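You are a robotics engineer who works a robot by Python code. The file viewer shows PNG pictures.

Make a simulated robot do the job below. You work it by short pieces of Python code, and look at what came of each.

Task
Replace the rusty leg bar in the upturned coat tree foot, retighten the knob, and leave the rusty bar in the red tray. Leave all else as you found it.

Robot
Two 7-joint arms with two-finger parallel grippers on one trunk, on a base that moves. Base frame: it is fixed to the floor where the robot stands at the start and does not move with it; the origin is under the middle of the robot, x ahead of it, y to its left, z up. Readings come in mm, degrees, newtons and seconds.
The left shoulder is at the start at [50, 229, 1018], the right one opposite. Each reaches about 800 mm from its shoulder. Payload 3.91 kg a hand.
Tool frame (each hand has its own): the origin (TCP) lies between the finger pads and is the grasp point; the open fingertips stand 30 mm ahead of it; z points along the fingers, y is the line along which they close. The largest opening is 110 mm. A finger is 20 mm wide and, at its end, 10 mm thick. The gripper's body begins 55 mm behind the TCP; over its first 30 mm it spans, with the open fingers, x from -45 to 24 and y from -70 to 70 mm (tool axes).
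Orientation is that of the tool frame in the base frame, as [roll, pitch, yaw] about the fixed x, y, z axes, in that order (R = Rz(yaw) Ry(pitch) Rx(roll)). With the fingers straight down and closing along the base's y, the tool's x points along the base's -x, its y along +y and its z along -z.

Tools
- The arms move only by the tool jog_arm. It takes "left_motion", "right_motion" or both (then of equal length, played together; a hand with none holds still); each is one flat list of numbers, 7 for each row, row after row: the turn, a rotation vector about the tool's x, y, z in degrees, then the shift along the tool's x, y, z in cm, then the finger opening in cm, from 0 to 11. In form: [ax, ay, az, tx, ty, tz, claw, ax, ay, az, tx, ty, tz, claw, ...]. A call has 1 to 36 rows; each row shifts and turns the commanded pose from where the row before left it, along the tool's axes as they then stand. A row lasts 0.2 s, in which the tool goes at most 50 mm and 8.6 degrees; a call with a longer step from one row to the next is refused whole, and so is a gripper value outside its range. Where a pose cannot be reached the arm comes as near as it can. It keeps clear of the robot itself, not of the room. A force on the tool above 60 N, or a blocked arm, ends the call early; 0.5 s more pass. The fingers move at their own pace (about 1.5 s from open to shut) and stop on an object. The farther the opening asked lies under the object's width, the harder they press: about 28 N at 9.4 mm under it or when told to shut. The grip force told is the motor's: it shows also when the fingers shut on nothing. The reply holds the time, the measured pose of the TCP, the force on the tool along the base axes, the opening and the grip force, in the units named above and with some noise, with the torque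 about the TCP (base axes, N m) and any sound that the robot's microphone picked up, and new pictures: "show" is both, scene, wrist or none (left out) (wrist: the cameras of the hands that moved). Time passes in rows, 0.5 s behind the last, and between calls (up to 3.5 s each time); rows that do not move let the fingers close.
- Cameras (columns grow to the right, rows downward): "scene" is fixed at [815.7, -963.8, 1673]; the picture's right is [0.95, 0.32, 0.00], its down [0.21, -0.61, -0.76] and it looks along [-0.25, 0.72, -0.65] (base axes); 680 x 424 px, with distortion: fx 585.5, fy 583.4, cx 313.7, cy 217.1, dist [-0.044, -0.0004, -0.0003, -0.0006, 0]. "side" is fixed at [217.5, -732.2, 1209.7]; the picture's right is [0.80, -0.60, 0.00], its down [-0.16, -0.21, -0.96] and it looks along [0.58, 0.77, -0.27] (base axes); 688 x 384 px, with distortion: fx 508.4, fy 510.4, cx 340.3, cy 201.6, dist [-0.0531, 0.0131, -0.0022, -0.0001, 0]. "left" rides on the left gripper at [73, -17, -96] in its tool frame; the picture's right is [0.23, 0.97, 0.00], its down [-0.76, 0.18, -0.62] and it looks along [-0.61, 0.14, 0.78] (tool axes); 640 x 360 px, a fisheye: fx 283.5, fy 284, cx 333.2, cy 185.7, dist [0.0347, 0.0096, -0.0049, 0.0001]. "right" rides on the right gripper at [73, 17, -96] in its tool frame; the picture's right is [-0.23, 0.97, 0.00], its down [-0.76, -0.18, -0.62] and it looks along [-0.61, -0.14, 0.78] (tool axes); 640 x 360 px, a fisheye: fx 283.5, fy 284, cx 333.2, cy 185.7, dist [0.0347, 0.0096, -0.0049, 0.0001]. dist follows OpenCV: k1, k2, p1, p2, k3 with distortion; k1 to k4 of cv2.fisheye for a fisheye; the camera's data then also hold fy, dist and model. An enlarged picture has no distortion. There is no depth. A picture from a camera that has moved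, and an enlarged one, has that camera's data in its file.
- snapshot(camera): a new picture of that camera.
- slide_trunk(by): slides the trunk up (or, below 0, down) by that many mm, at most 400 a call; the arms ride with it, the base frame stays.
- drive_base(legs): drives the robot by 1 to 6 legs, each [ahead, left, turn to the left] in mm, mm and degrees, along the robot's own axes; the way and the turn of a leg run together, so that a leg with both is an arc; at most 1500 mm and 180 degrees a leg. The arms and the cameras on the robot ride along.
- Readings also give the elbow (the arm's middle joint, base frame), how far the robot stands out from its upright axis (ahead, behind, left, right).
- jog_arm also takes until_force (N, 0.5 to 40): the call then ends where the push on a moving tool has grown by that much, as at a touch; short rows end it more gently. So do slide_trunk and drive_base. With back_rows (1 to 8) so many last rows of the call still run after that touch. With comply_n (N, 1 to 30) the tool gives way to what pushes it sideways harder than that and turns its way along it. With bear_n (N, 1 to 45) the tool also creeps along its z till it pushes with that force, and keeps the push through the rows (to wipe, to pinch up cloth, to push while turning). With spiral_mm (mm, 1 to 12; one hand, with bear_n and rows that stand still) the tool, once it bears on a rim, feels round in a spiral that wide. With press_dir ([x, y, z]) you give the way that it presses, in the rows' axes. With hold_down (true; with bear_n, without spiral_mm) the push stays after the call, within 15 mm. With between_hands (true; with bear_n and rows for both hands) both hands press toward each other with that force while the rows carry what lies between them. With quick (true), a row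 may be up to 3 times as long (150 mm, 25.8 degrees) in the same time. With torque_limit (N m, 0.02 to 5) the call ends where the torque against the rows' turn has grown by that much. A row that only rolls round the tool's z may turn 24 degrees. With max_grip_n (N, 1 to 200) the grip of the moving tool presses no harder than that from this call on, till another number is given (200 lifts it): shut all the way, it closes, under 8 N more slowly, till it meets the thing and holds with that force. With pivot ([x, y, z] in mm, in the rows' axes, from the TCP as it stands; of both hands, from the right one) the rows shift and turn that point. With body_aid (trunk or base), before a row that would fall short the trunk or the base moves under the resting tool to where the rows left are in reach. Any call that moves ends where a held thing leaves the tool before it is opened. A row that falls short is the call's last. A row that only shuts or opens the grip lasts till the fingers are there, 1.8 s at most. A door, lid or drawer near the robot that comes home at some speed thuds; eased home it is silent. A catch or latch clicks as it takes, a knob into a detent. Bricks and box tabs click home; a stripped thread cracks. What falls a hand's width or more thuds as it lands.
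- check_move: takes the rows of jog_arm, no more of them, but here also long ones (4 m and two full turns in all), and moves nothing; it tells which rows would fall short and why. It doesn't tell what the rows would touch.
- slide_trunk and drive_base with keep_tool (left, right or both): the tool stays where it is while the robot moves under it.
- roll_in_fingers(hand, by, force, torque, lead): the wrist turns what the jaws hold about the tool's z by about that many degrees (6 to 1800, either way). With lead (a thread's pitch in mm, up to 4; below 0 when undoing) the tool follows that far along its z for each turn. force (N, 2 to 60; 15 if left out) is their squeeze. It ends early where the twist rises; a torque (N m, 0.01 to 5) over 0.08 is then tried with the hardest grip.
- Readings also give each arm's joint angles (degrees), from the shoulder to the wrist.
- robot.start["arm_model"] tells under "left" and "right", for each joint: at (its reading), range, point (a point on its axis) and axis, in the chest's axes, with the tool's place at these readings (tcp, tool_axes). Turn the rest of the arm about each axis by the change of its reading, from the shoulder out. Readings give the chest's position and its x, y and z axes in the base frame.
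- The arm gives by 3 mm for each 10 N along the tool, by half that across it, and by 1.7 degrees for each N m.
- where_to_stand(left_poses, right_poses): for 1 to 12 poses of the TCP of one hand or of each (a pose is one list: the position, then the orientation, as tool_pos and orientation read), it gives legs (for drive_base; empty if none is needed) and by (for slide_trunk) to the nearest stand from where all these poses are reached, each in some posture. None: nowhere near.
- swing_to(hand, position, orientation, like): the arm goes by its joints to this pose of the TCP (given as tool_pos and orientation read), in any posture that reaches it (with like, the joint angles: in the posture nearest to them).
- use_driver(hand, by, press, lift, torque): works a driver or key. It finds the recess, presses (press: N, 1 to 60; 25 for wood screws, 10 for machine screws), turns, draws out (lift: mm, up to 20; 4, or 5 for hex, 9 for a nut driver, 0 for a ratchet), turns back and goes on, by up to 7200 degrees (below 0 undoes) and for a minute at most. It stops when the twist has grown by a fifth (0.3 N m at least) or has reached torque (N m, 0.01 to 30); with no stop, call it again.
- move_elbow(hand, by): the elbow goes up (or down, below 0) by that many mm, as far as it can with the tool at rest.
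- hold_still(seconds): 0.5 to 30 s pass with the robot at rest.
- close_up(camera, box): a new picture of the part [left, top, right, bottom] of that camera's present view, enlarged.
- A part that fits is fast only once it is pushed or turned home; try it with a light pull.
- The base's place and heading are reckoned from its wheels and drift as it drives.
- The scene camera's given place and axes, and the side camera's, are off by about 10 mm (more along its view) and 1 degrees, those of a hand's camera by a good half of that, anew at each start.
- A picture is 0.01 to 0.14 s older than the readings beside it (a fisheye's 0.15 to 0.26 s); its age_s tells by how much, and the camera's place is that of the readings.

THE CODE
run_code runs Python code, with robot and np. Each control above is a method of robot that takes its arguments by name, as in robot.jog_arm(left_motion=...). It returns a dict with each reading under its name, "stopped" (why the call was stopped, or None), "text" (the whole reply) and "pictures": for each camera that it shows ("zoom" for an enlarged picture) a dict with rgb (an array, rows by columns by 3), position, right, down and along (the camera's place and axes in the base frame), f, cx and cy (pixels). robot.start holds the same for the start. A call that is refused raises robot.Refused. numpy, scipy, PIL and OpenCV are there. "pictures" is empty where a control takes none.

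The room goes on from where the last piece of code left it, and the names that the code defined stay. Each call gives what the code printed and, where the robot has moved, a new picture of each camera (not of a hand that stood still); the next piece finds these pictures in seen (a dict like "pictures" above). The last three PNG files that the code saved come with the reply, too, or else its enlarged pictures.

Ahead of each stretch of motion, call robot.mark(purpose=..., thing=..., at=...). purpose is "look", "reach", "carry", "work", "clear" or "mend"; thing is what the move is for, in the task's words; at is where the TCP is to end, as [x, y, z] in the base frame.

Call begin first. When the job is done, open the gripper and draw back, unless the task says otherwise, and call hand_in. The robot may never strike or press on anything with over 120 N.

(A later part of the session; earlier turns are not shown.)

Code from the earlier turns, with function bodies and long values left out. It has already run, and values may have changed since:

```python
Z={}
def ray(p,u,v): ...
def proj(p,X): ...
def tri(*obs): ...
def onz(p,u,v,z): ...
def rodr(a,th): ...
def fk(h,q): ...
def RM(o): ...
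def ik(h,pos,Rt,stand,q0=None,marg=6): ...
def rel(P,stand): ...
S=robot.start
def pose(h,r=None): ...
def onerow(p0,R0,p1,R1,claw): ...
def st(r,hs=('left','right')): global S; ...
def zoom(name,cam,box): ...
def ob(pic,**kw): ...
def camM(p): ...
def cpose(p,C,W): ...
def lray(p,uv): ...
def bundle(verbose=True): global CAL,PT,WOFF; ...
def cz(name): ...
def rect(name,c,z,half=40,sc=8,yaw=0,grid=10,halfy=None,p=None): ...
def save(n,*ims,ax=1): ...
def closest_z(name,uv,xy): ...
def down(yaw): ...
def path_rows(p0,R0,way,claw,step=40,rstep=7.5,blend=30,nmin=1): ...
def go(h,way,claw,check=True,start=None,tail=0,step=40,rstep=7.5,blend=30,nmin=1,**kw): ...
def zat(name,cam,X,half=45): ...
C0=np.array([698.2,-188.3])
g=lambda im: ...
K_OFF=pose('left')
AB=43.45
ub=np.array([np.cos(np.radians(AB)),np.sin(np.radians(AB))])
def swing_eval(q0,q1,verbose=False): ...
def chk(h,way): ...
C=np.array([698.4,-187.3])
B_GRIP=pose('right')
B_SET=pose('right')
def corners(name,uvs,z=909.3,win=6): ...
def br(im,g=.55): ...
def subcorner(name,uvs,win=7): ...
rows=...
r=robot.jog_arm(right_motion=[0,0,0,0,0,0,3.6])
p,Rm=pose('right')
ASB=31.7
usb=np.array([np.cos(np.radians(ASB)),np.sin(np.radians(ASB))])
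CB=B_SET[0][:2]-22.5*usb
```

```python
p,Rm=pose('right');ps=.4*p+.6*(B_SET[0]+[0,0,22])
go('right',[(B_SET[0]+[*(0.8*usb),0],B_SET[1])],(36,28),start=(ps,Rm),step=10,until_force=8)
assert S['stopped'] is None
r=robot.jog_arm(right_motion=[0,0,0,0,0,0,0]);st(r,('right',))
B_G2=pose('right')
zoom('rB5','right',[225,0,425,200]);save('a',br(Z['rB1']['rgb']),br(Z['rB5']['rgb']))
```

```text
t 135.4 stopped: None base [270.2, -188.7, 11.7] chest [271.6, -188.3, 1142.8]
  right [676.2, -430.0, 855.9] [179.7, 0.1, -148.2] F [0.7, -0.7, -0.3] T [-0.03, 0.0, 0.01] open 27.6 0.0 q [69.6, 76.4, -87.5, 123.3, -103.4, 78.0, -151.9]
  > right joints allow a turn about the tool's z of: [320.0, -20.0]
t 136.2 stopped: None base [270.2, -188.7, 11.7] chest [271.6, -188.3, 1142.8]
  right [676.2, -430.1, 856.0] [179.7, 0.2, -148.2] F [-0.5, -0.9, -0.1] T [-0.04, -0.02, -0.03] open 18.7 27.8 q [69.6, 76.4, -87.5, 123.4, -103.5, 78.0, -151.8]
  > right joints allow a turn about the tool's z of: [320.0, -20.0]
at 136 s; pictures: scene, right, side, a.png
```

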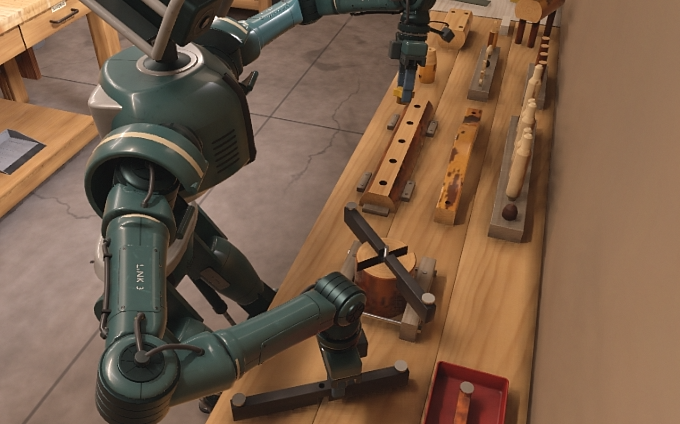

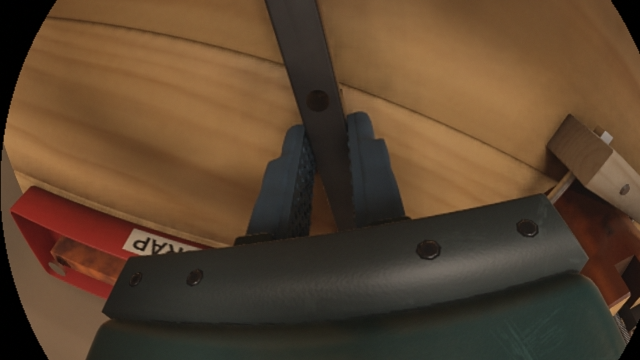

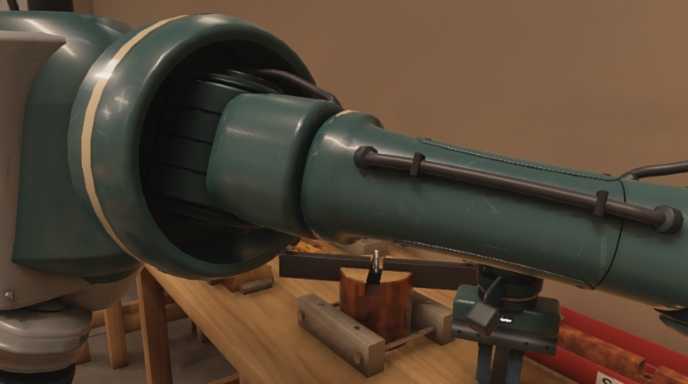

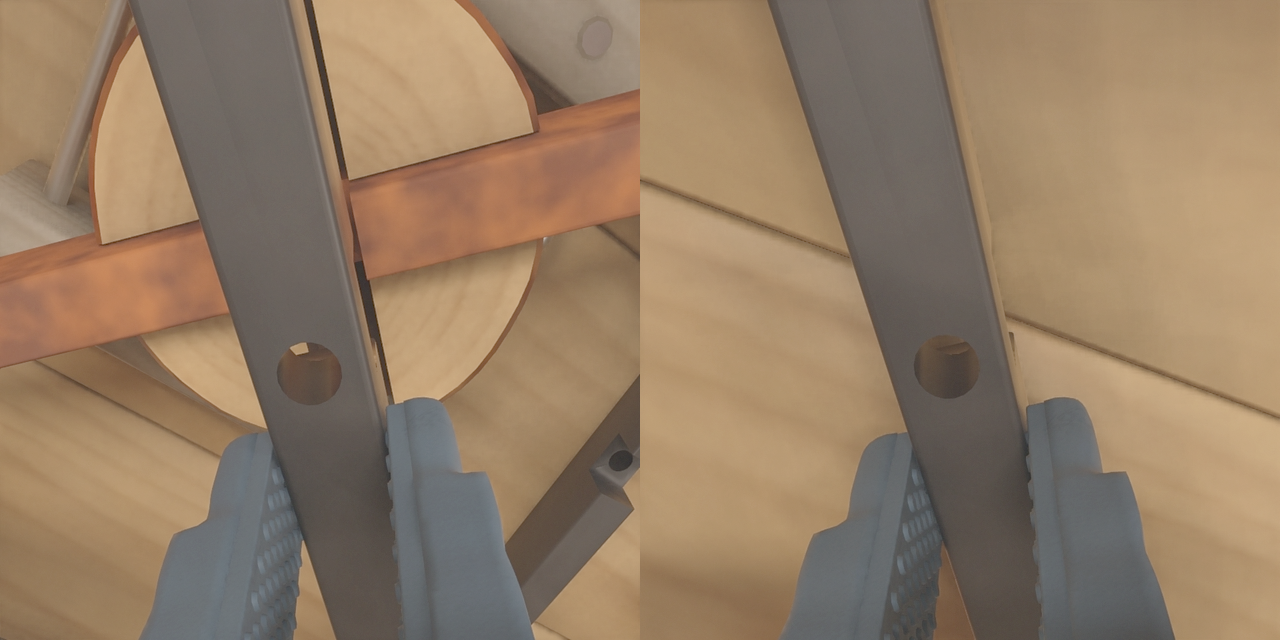

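```python
BT=B_GRIP[0]+[*(1.1*ub),0]
robot.mark(purpose='carry',thing='black leg bar',at=[float(x) for x in BT])
go('right',[(B_G2[0]+[0,0,164],B_G2[1]),(BT+[0,0,82],B_GRIP[1]),(BT+[0,0,60],B_GRIP[1])],0,step=30,rstep=6,blend=40)
p,Rm=pose('right');ps=.5*p+.5*(BT+[0,0,60])
go('right',[(BT+[0,0,45],B_GRIP[1])],0,start=(ps,Rm),step=4,until_force=5)
zoom('rB6','right',[225,0,425,200]);zoom('dB6','side',[318,215,432,300])
save('a',br(Z['rB1']['rgb']),br(Z['rB6']['rgb']));save('b',br(Z['dB6']['rgb']))
```

```text
t 140.1 stopped: None base [270.2, -188.7, 11.7] chest [271.4, -186.3, 1144.9]
  right [715.8, -172.6, 1002.1] [179.7, -0.3, -136.5] F [0.2, 0.0, -4.3] T [0.06, -0.07, 0.01] open 18.7 27.6 q [89.0, 27.1, -80.0, 100.2, -88.9, 99.5, -138.5]
  > right joints allow a turn about the tool's z of: [310.0, -30.0]
t 141.5 stopped: None base [270.2, -188.7, 11.7] chest [271.5, -186.3, 1144.9]
  right [716.7, -171.0, 985.9] [179.8, -0.1, -136.1] F [-0.1, 0.0, -3.8] T [0.09, -0.08, -0.04] open 18.7 28.2 q [87.4, 27.2, -81.0, 100.6, -90.6, 98.0, -139.0]
  > right joints allow a turn about the tool's z of: [310.0, -30.0]
at 142 s; pictures: scene, right, side, a.png, b.png
```

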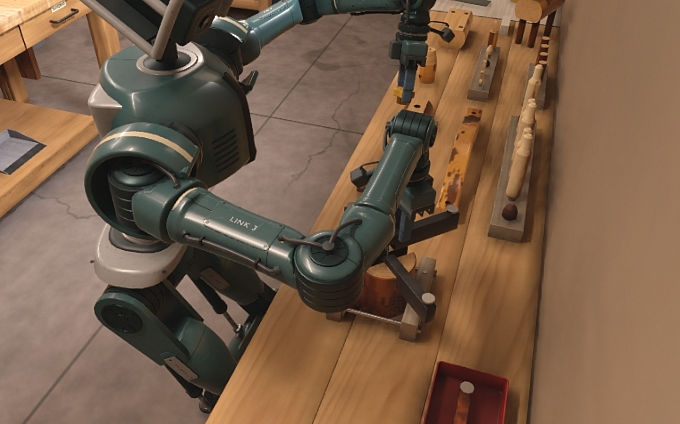

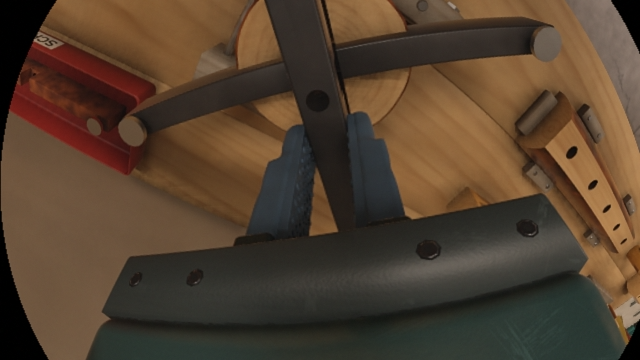

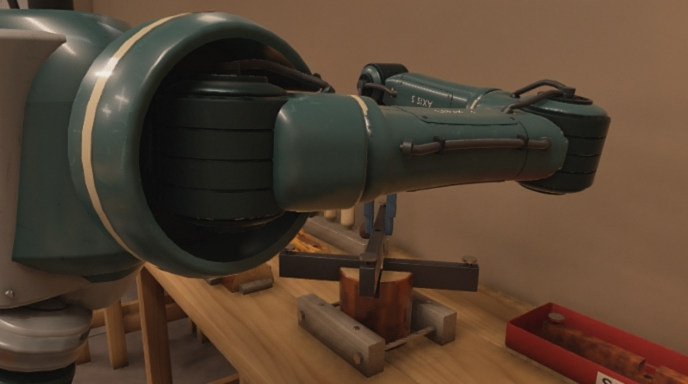

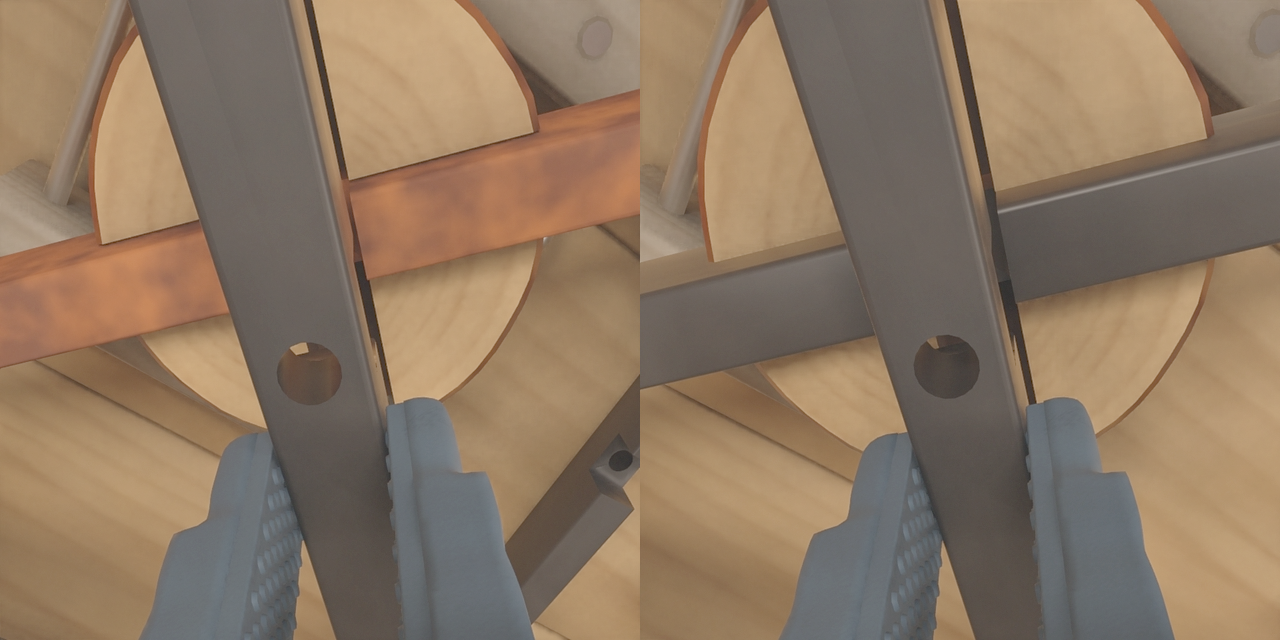

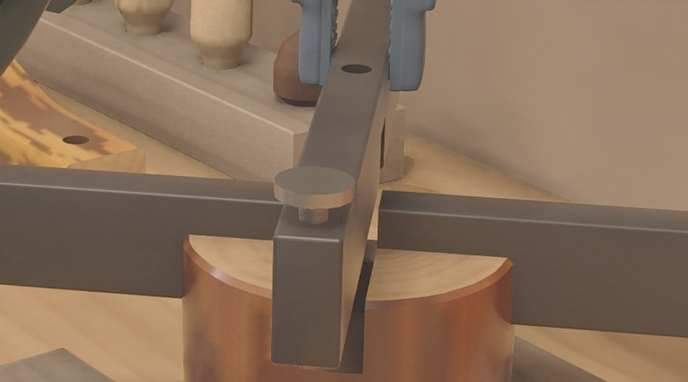

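```python
def lat(name,uv,ref_name,ref_uv):
    o,d=ray(cz(name),*uv);o2,d2=ray(cz(ref_name),*ref_uv)
    D=np.linalg.norm(C-o[:2]);a1,a2=np.arctan2(d[1],d[0]),np.arctan2(d2[1],d2[0]);return round(D*(a1-a2),2),round(np.degrees(a2),1)
print('side: hole left of stud by',lat('dB6',(356,68.5),'dN6c',(355.5,208)))
tp,tR=pose('right');zt=924.5+tp[2]-B_GRIP[0][2]
save('a',rect('rB6',C,zt,45,10,yaw=AB,halfy=15,grid=5),rect('rB6',C,924.5,45,10,yaw=AB,halfy=15,grid=5),rect('rB6',C,908.8,45,10,yaw=AB,halfy=15,grid=5),rect('rB0',C,924.5,45,10,yaw=AB,halfy=15,grid=5),ax=0)
zoom('lB6','left',[495,145,565,215]);save('b',br(Z['lB6']['rgb']))
```

```text
side: hole left of stud by (np.float64(-0.24), np.float64(48.2))
at 142 s; pictures: a.png, b.png
```

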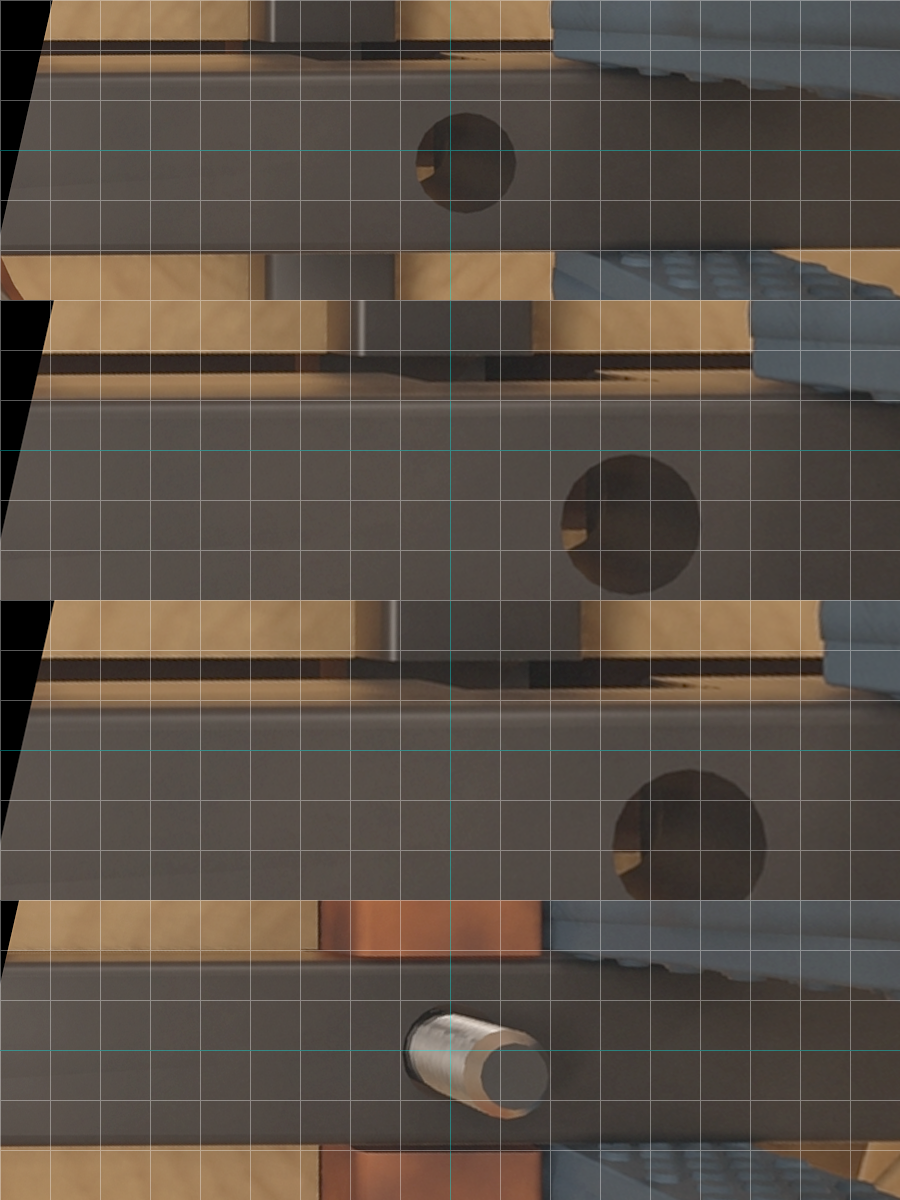

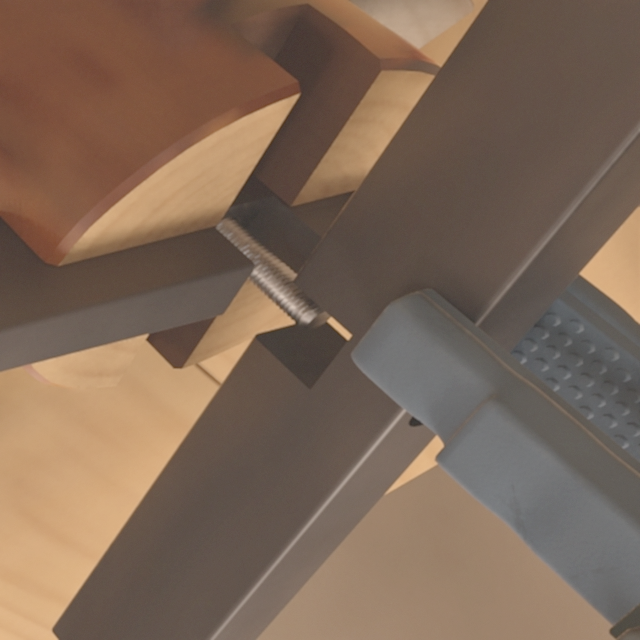

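```python
dz=pose('right')[1].T@np.array([0,0,-1.])
rows=[0,0,.13,.11,.02,.05,0, 0,0,.12,.10,.02,.1,0]
for s_ in [.15,.2]+[.3]*12+[.15]*4: rows+=[0,0,0,*map(float,dz*s_),0]
r=robot.jog_arm(right_motion=rows+[0]*14,until_force=6);st(r,('right',))
zoom('rB7','right',[225,0,425,200]);zoom('dB7','side',[318,215,432,300]);zoom('lB7','left',[495,145,565,215])
save('a',br(Z['rB0']['rgb']),br(Z['rB7']['rgb']));save('b',br(Z['dB7']['rgb']));save('c',br(Z['lB7']['rgb']))
```

```text
t 146.3 stopped: stopped in row 22 (right hand): the force on the tool changed by as much as was asked; the commanded pose now lies on the row's line, as far along as the tool got base [270.2, -188.7, 11.7] chest [271.3, -186.3, 1144.8]
  right [714.8, -171.2, 942.3] [179.8, 0.0, -136.1] F [-0.7, -1.6, -1.8] T [0.11, -0.07, 0.03] open 18.7 28.5 q [83.2, 27.7, -83.9, 101.2, -95.1, 93.9, -139.2]
  > right joints allow a turn about the tool's z of: [310.0, -30.0]
  > stopped in row 22 (right hand): the force on the tool changed by as much as was asked; the commanded pose now lies on the row's line, as far along as the tool got
at 146 s; pictures: scene, right, side, a.png, b.png, c.png
```

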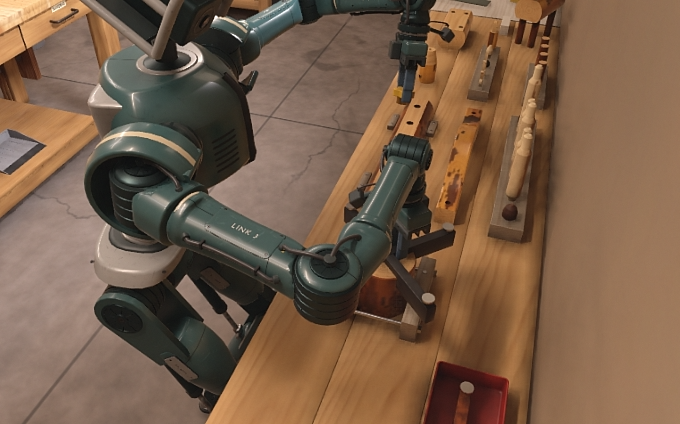

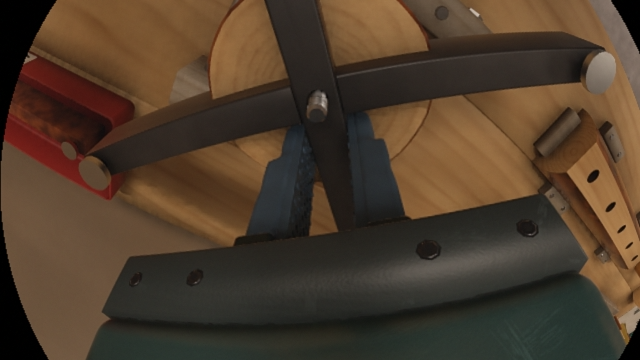

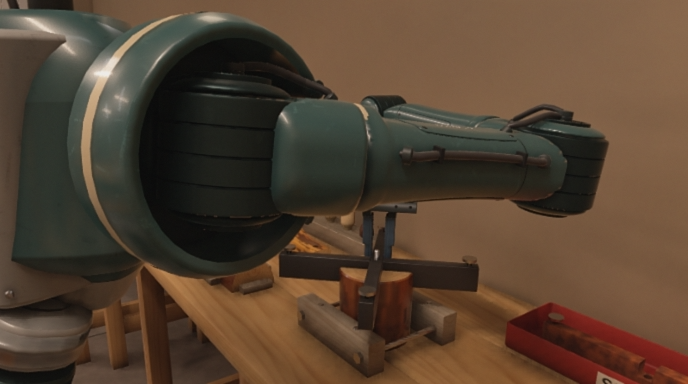

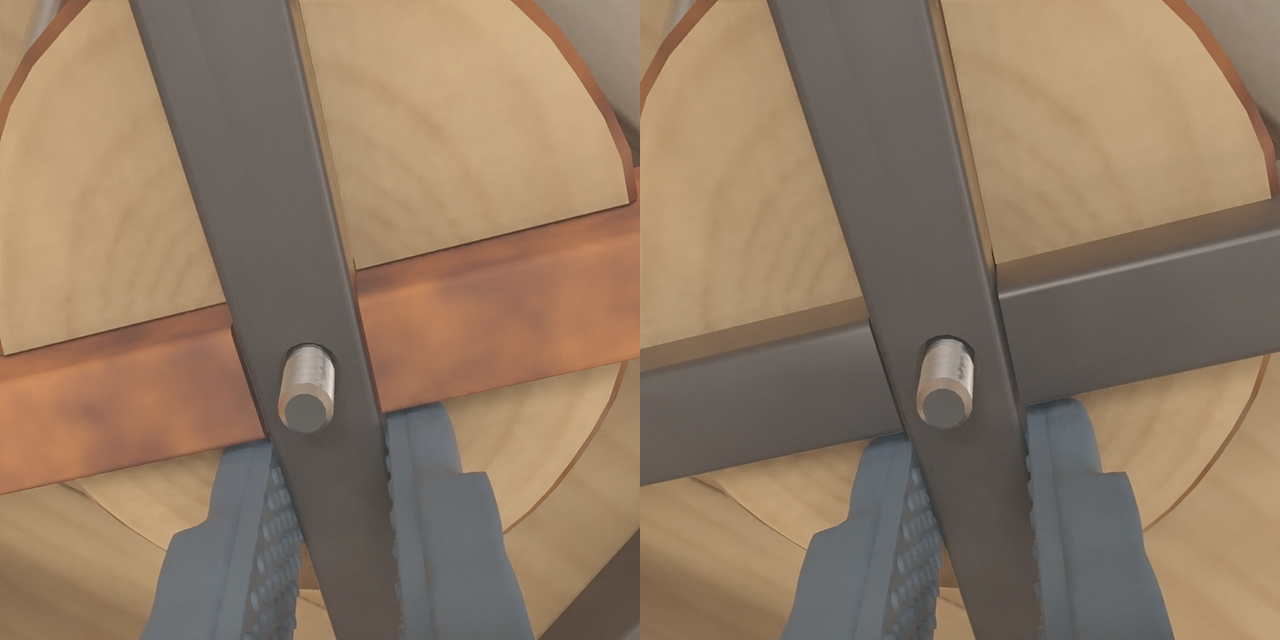

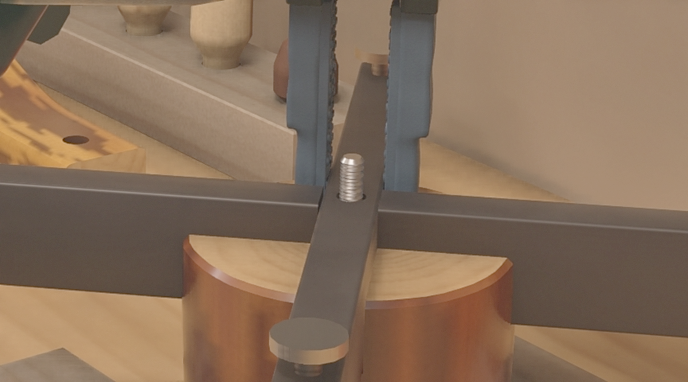

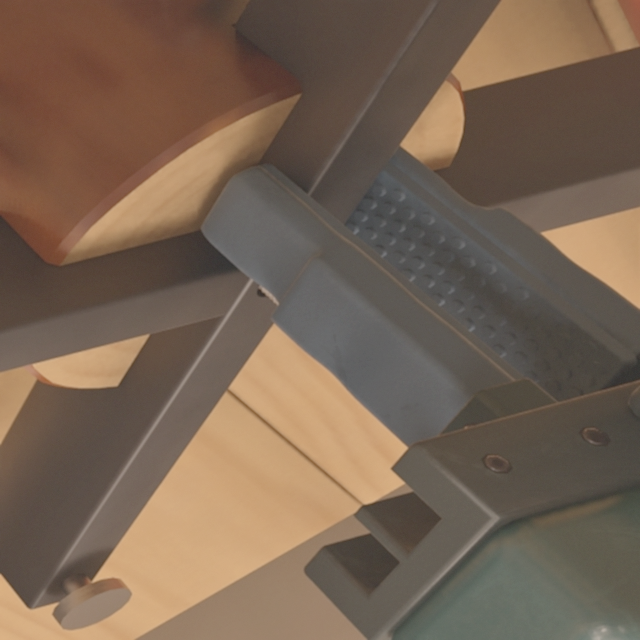

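```python
robot.mark(purpose='clear',thing='black leg bar',at=[715,-171,1000])
r=robot.jog_arm(right_motion=[0,0,0,0,0,0,3.6]);st(r,('right',))
p,Rm=pose('right')
wr=[(p+[0,0,75],Rm),((660,-480,1040),down(195))];wl=[(K_OFF[0]+[0,0,70],K_OFF[1]),(K_OFF[0]+[0,0,14],K_OFF[1])]
rr=path_rows(p,Rm,wr,36,step=35,blend=40);rl=path_rows(*pose('left'),wl,0,step=32,blend=40)
rl=[0]*7*3+rl+[0]*7
rr=rr+[0,0,0,0,0,0,3.6]*((len(rl)-len(rr))//7)
t=robot.check_move(left_motion=rl,right_motion=rr)['text'];print(len(rl)//7,t)
assert 'every row' in t
robot.mark(purpose='carry',thing='knob',at=[698.6,-187.6,968])
st(robot.jog_arm(left_motion=rl,right_motion=rr))
zoom('dK0','side',[318,215,432,279]);zoom('sK0','scene',[335,200,445,270]);zat('rK0','right',(*C,945),33);zat('lk2','left',pose('left')[0]+[0,0,-10],80)
save('a',br(Z['d8']['rgb']),br(Z['dK0']['rgb']),ax=0);save('b',br(Z['sK0']['rgb']));save('c',br(Z['lk0']['rgb']),br(Z['lk2']['rgb']),br(Z['rK0']['rgb']))
```

```text
t 146.9 stopped: None base [270.2, -188.7, 11.7] chest [271.3, -186.2, 1144.9]
  right [715.0, -171.2, 942.4] [179.8, 0.0, -136.1] F [-0.2, 0.3, 0.2] T [0.01, -0.03, 0.01] open 35.7 0.1 q [83.2, 27.7, -83.9, 101.2, -95.1, 93.9, -139.2]
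  > right joints allow a turn about the tool's z of: [310.0, -30.0]
20 every row is in reach
t 151.2 stopped: None base [270.2, -188.7, 11.7] chest [271.2, -186.2, 1144.8]
  left [696.4, -187.2, 988.8] [179.3, 0.1, 85.1] F [0.1, 0.4, -1.2] T [0.01, -0.03, 0.01] open 46.5 23.5 q [98.4, 0.1, -93.5, 83.1, -81.8, 87.2, 156.0]
  right [661.5, -480.2, 1039.4] [179.9, 0.0, -165.1] F [0.6, 0.3, -0.2] T [-0.04, 0.0, 0.0] open 35.7 0.0 q [86.6, 86.5, -68.4, 125.3, -79.4, 104.8, -143.1]
  > left joints allow a turn about the tool's z of: [320.0, -40.0]
  > right joints allow a turn about the tool's z of: [310.0, -20.0]
at 151 s; pictures: scene, right, left, side, a.png, b.png, c.png
```

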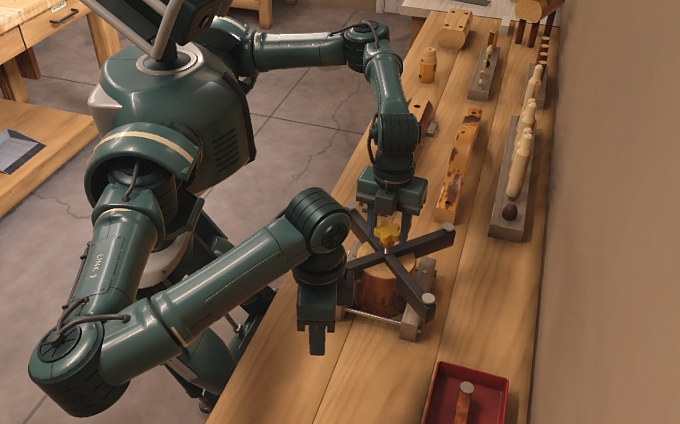

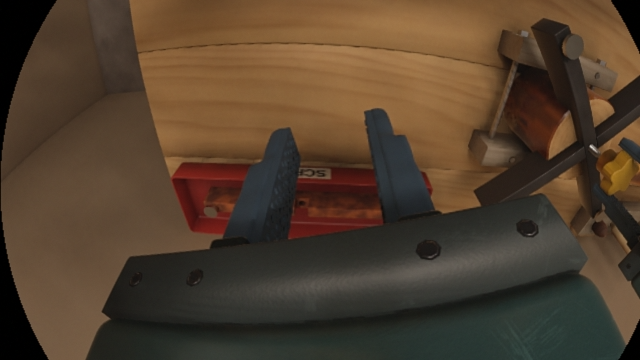

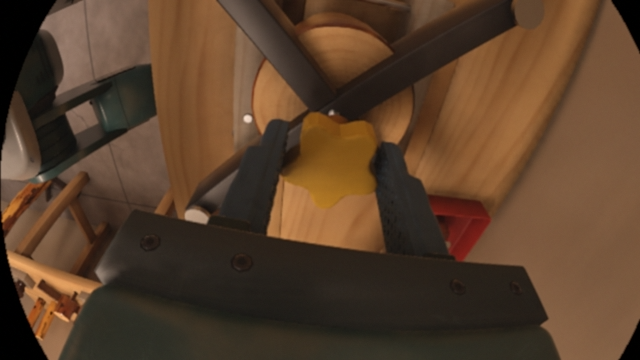

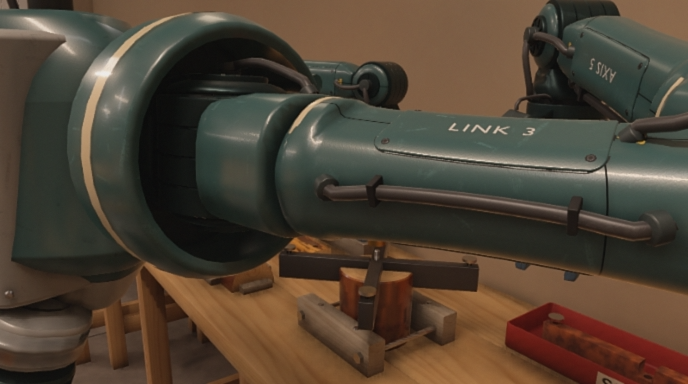

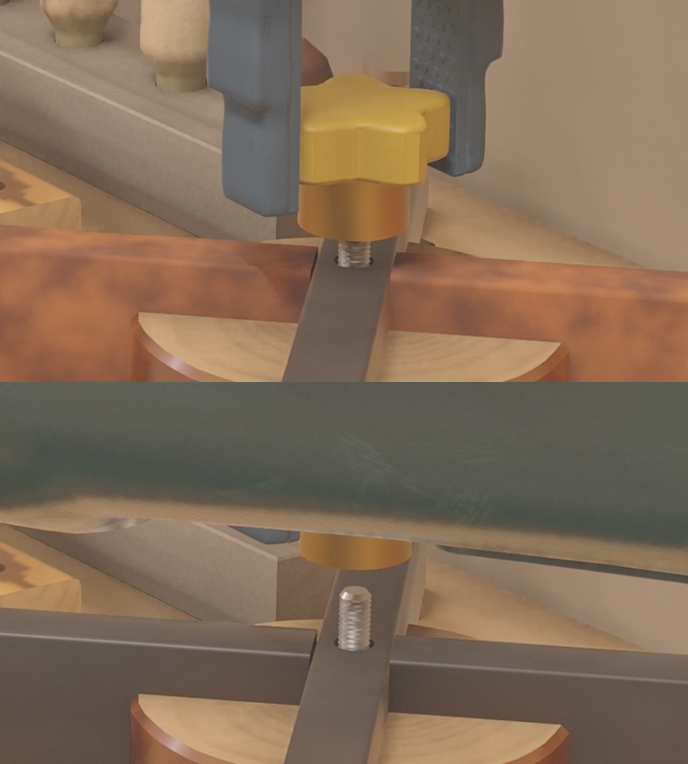

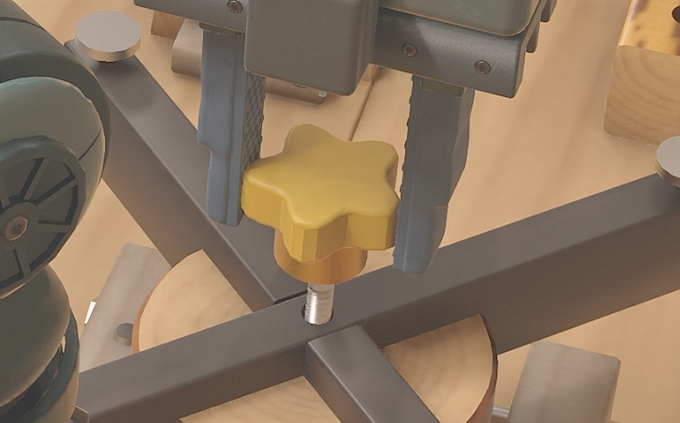

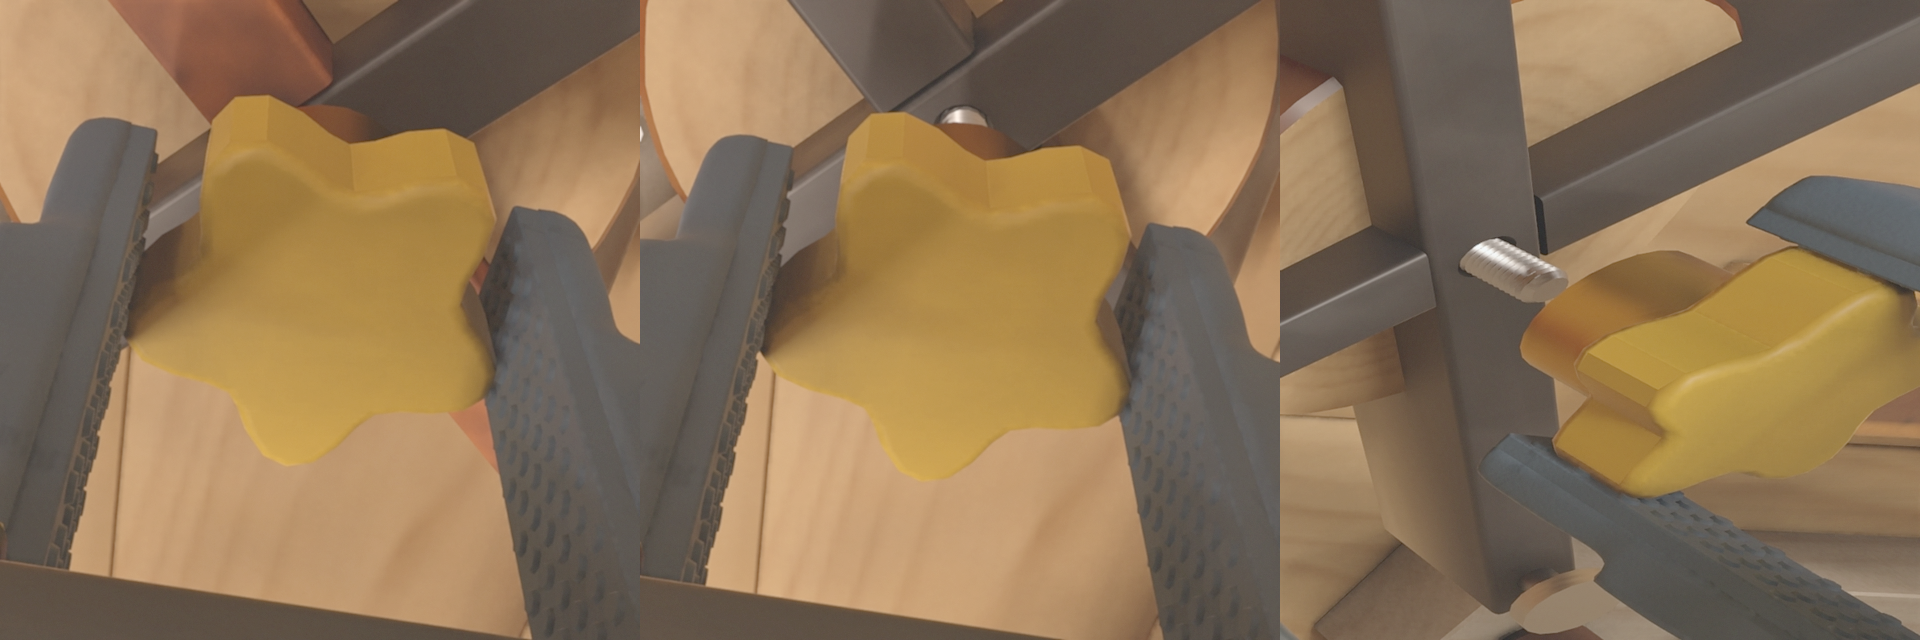

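```python
l1=lat('dK0',(356.3,168),'dK0',(355.2,210));l2=lat('sK0',(320.5,250),'s9',(320.5,341));print(l1,l2)
A=np.array([[-np.sin(np.radians(l[1])),np.cos(np.radians(l[1]))] for l in(l1,l2)]);off=np.linalg.solve(A,[l1[0],l2[0]]);print(off)
assert np.linalg.norm(off)<1.5
p,Rm=pose('left')
go('left',[(p+[*(-off),-6],Rm),(p+[*(-off),-25],Rm)],0,step=2,blend=1,until_force=5,tail=2)
zoom('dK1','side',[318,215,432,279]);zoom('sK1','scene',[335,200,445,270]);zat('rK1','right',(*C,945),33)
save('a',br(Z['d8']['rgb']),br(Z['dK1']['rgb']),ax=0);save('b',br(Z['sK1']['rgb']));save('c',br(Z['rK1']['rgb']))
```

```text
(np.float64(0.06), np.float64(48.2)) (np.float64(0.97), np.float64(98.7))
[-0.85 -0.86]
t 154.6 stopped: stopped in row 14 (left hand): the force on the tool changed by as much as was asked; the commanded pose now lies on the row's line, as far along as the tool got base [270.2, -188.7, 11.7] chest [271.2, -186.3, 1144.8]
  left [698.4, -187.3, 968.5] [179.4, 0.2, 85.1] F [0.6, 0.8, 0.5] T [-0.02, 0.02, -0.02] open 46.5 23.2 q [96.6, 0.0, -95.0, 83.2, -83.4, 85.4, 156.0]
  > left joints allow a turn about the tool's z of: [320.0, -40.0]
  > stopped in row 14 (left hand): the force on the tool changed by as much as was asked; the commanded pose now lies on the row's line, as far along as the tool got
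at 155 s; pictures: scene, left, side, a.png, b.png, c.png
```

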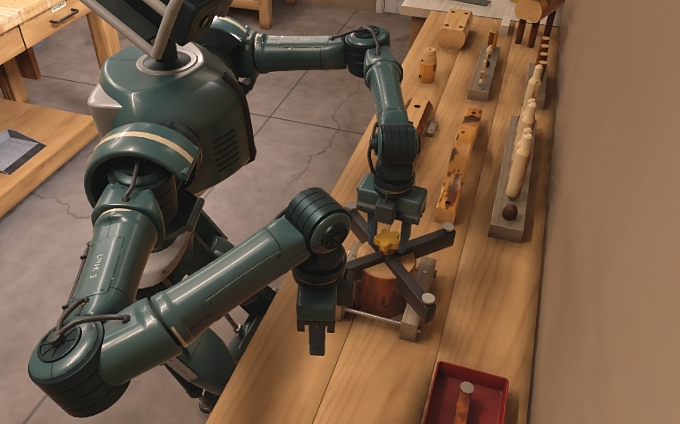

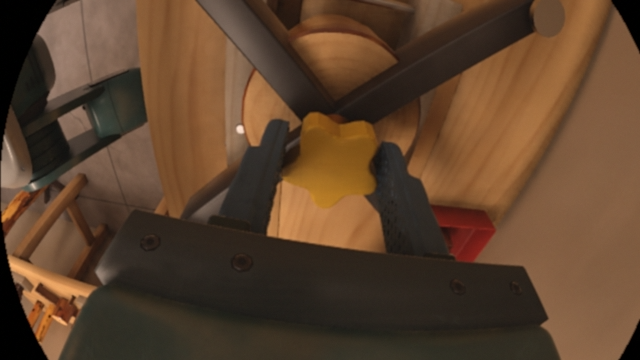

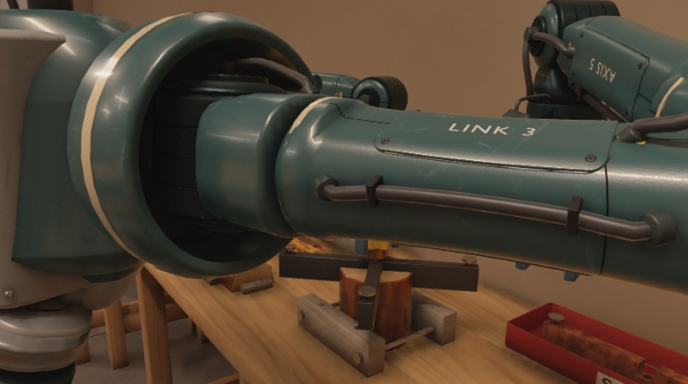

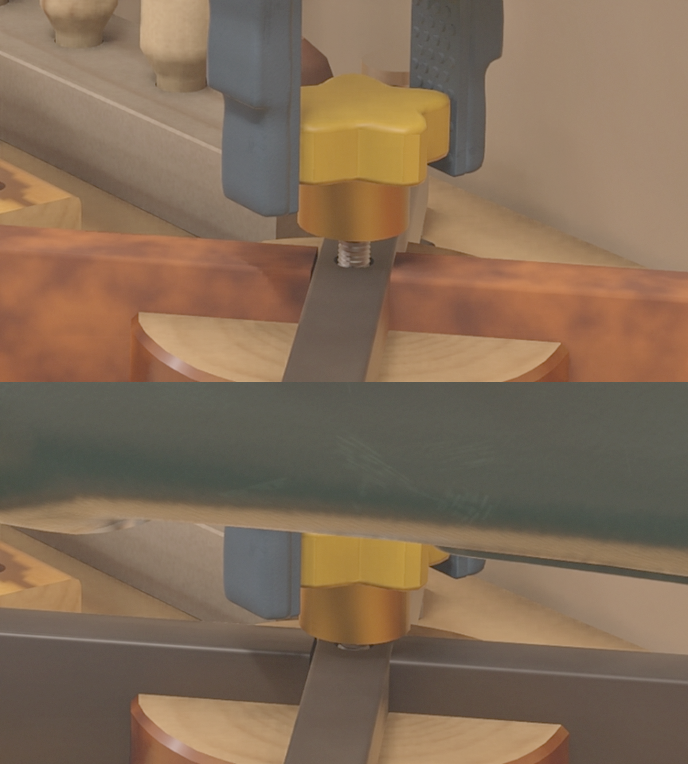

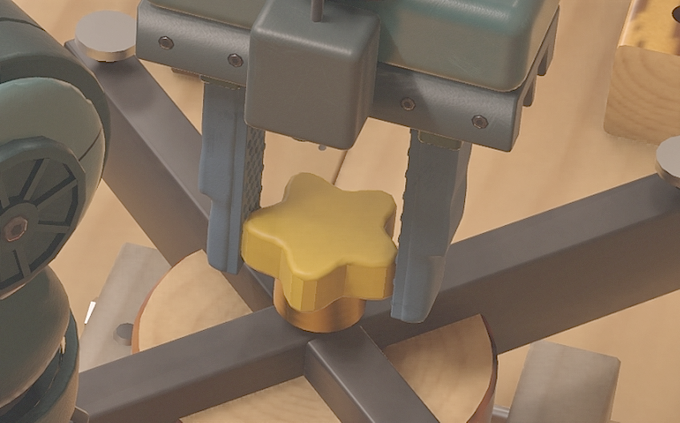

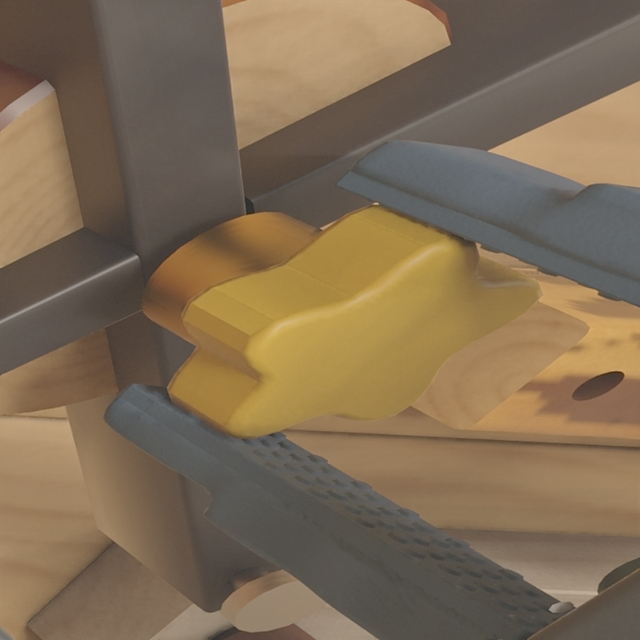

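```python
robot.mark(purpose='work',thing='knob',at=[698.4,-187.5,963.5])
rows=[0,0,9,0,0,0,0]+[0,0,18,0,0,0,0]*13+[0,0,9,0,0,0,0]
print(robot.check_move(left_motion=rows)['text'])
r=robot.jog_arm(left_motion=rows,bear_n=5,torque_limit=0.4);st(r,('left',))
zoom('dK2','side',[318,215,432,279]);zoom('sK2','scene',[335,200,445,270])
save('a',br(Z['dK1']['rgb']),br(Z['dK2']['rgb']),ax=0);save('b',br(Z['sK2']['rgb']))
```

```text
every row is in reach
t 158.0 stopped: None base [270.2, -188.7, 11.7] chest [271.0, -186.5, 1144.9]
  left [698.0, -188.2, 967.1] [-179.9, 0.3, -166.8] F [-0.2, -1.7, 3.6] T [0.02, 0.23, 0.02] open 46.5 23.4 q [92.5, 0.1, -90.5, 83.0, -87.8, 89.6, -95.8]
  > left joints allow a turn about the tool's z of: [70.0, -270.0]
at 158 s; pictures: scene, left, side, a.png, b.png
```

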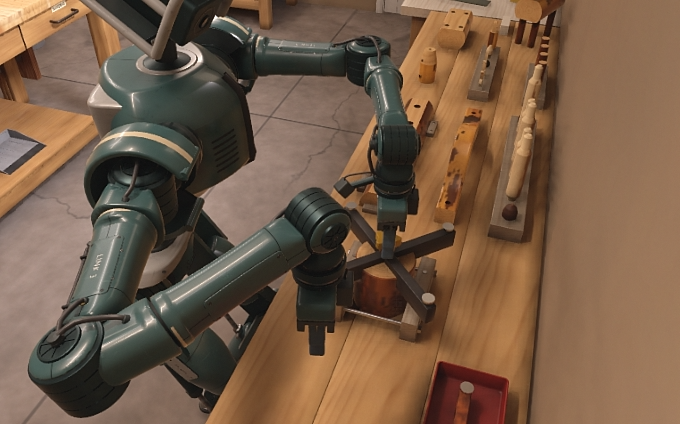

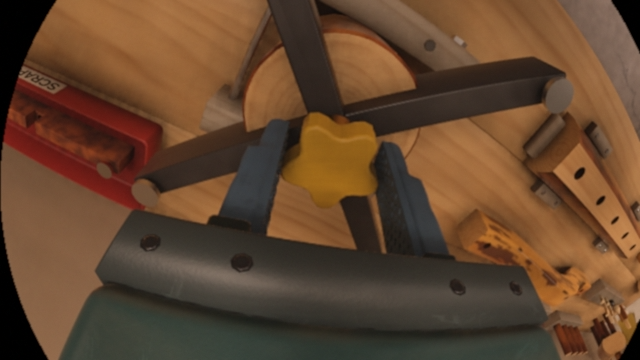

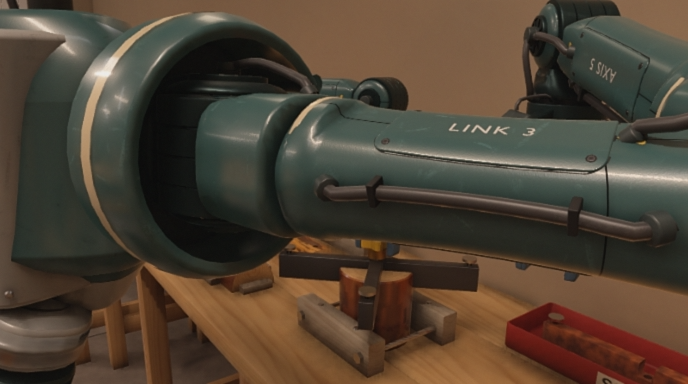

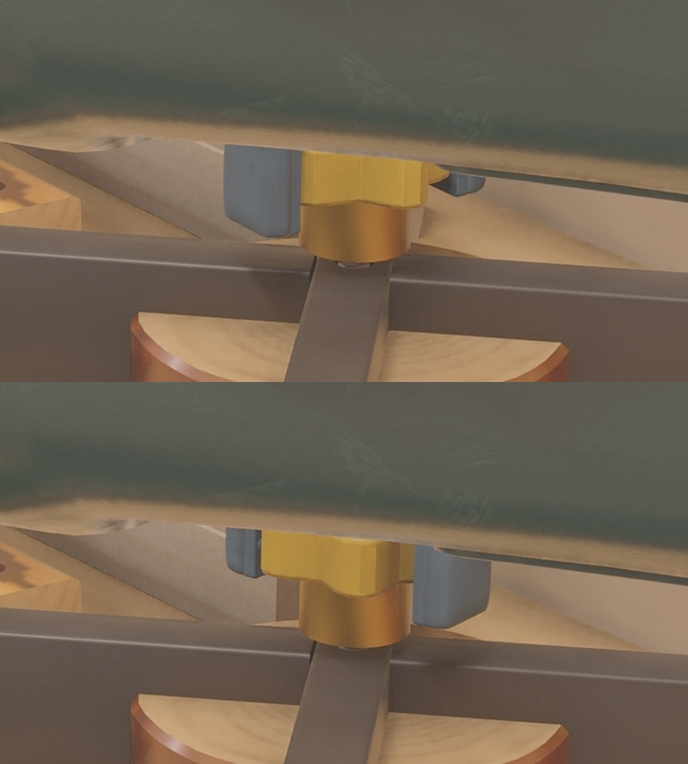

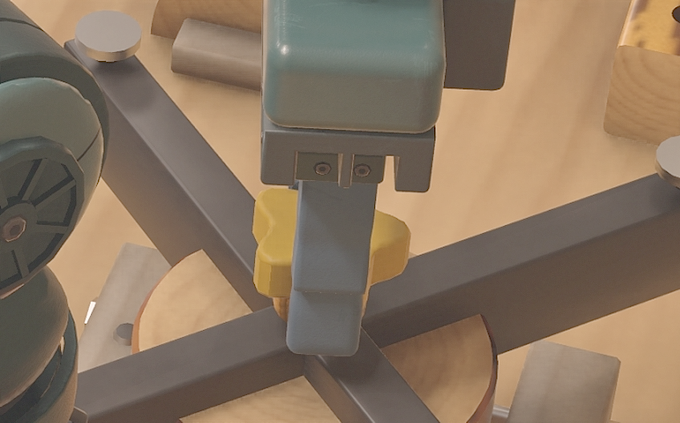

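```python
r=robot.roll_in_fingers(hand='left',by=1800,force=25,torque=1.0,lead=1.25);st(r,('left',))
zoom('dK3','side',[318,215,432,279]);zoom('sK3','scene',[335,210,445,280]);zat('lK3','left',(*C,950),80)
save('a',br(Z['d6']['rgb']),br(Z['dK3']['rgb']),ax=0);save('b',br(Z['s2']['rgb']),br(Z['sK3']['rgb']),ax=0);save('c',rect('l9',C0,954.2,36),rect('lK3',C0,954.2,36))
```

```text
t 220.8 stopped: the twist at the wrist rose to the torque asked for base [270.2, -188.7, 11.7] chest [271.2, -186.3, 1144.8]
  left [700.3, -191.5, 963.3] [179.9, -0.8, -40.6] F [0.8, 0.0, -0.1] T [0.0, -0.02, 0.0] open 70.8 0.1 q [91.8, -0.5, -90.4, 82.1, -88.5, 89.2, 30.3]
  > fingers rolled: 1250.0
  > strokes: 10
  > stopped: the twist at the wrist rose to the torque asked for
at 221 s; pictures: scene, left, side, a.png, b.png, c.png
```

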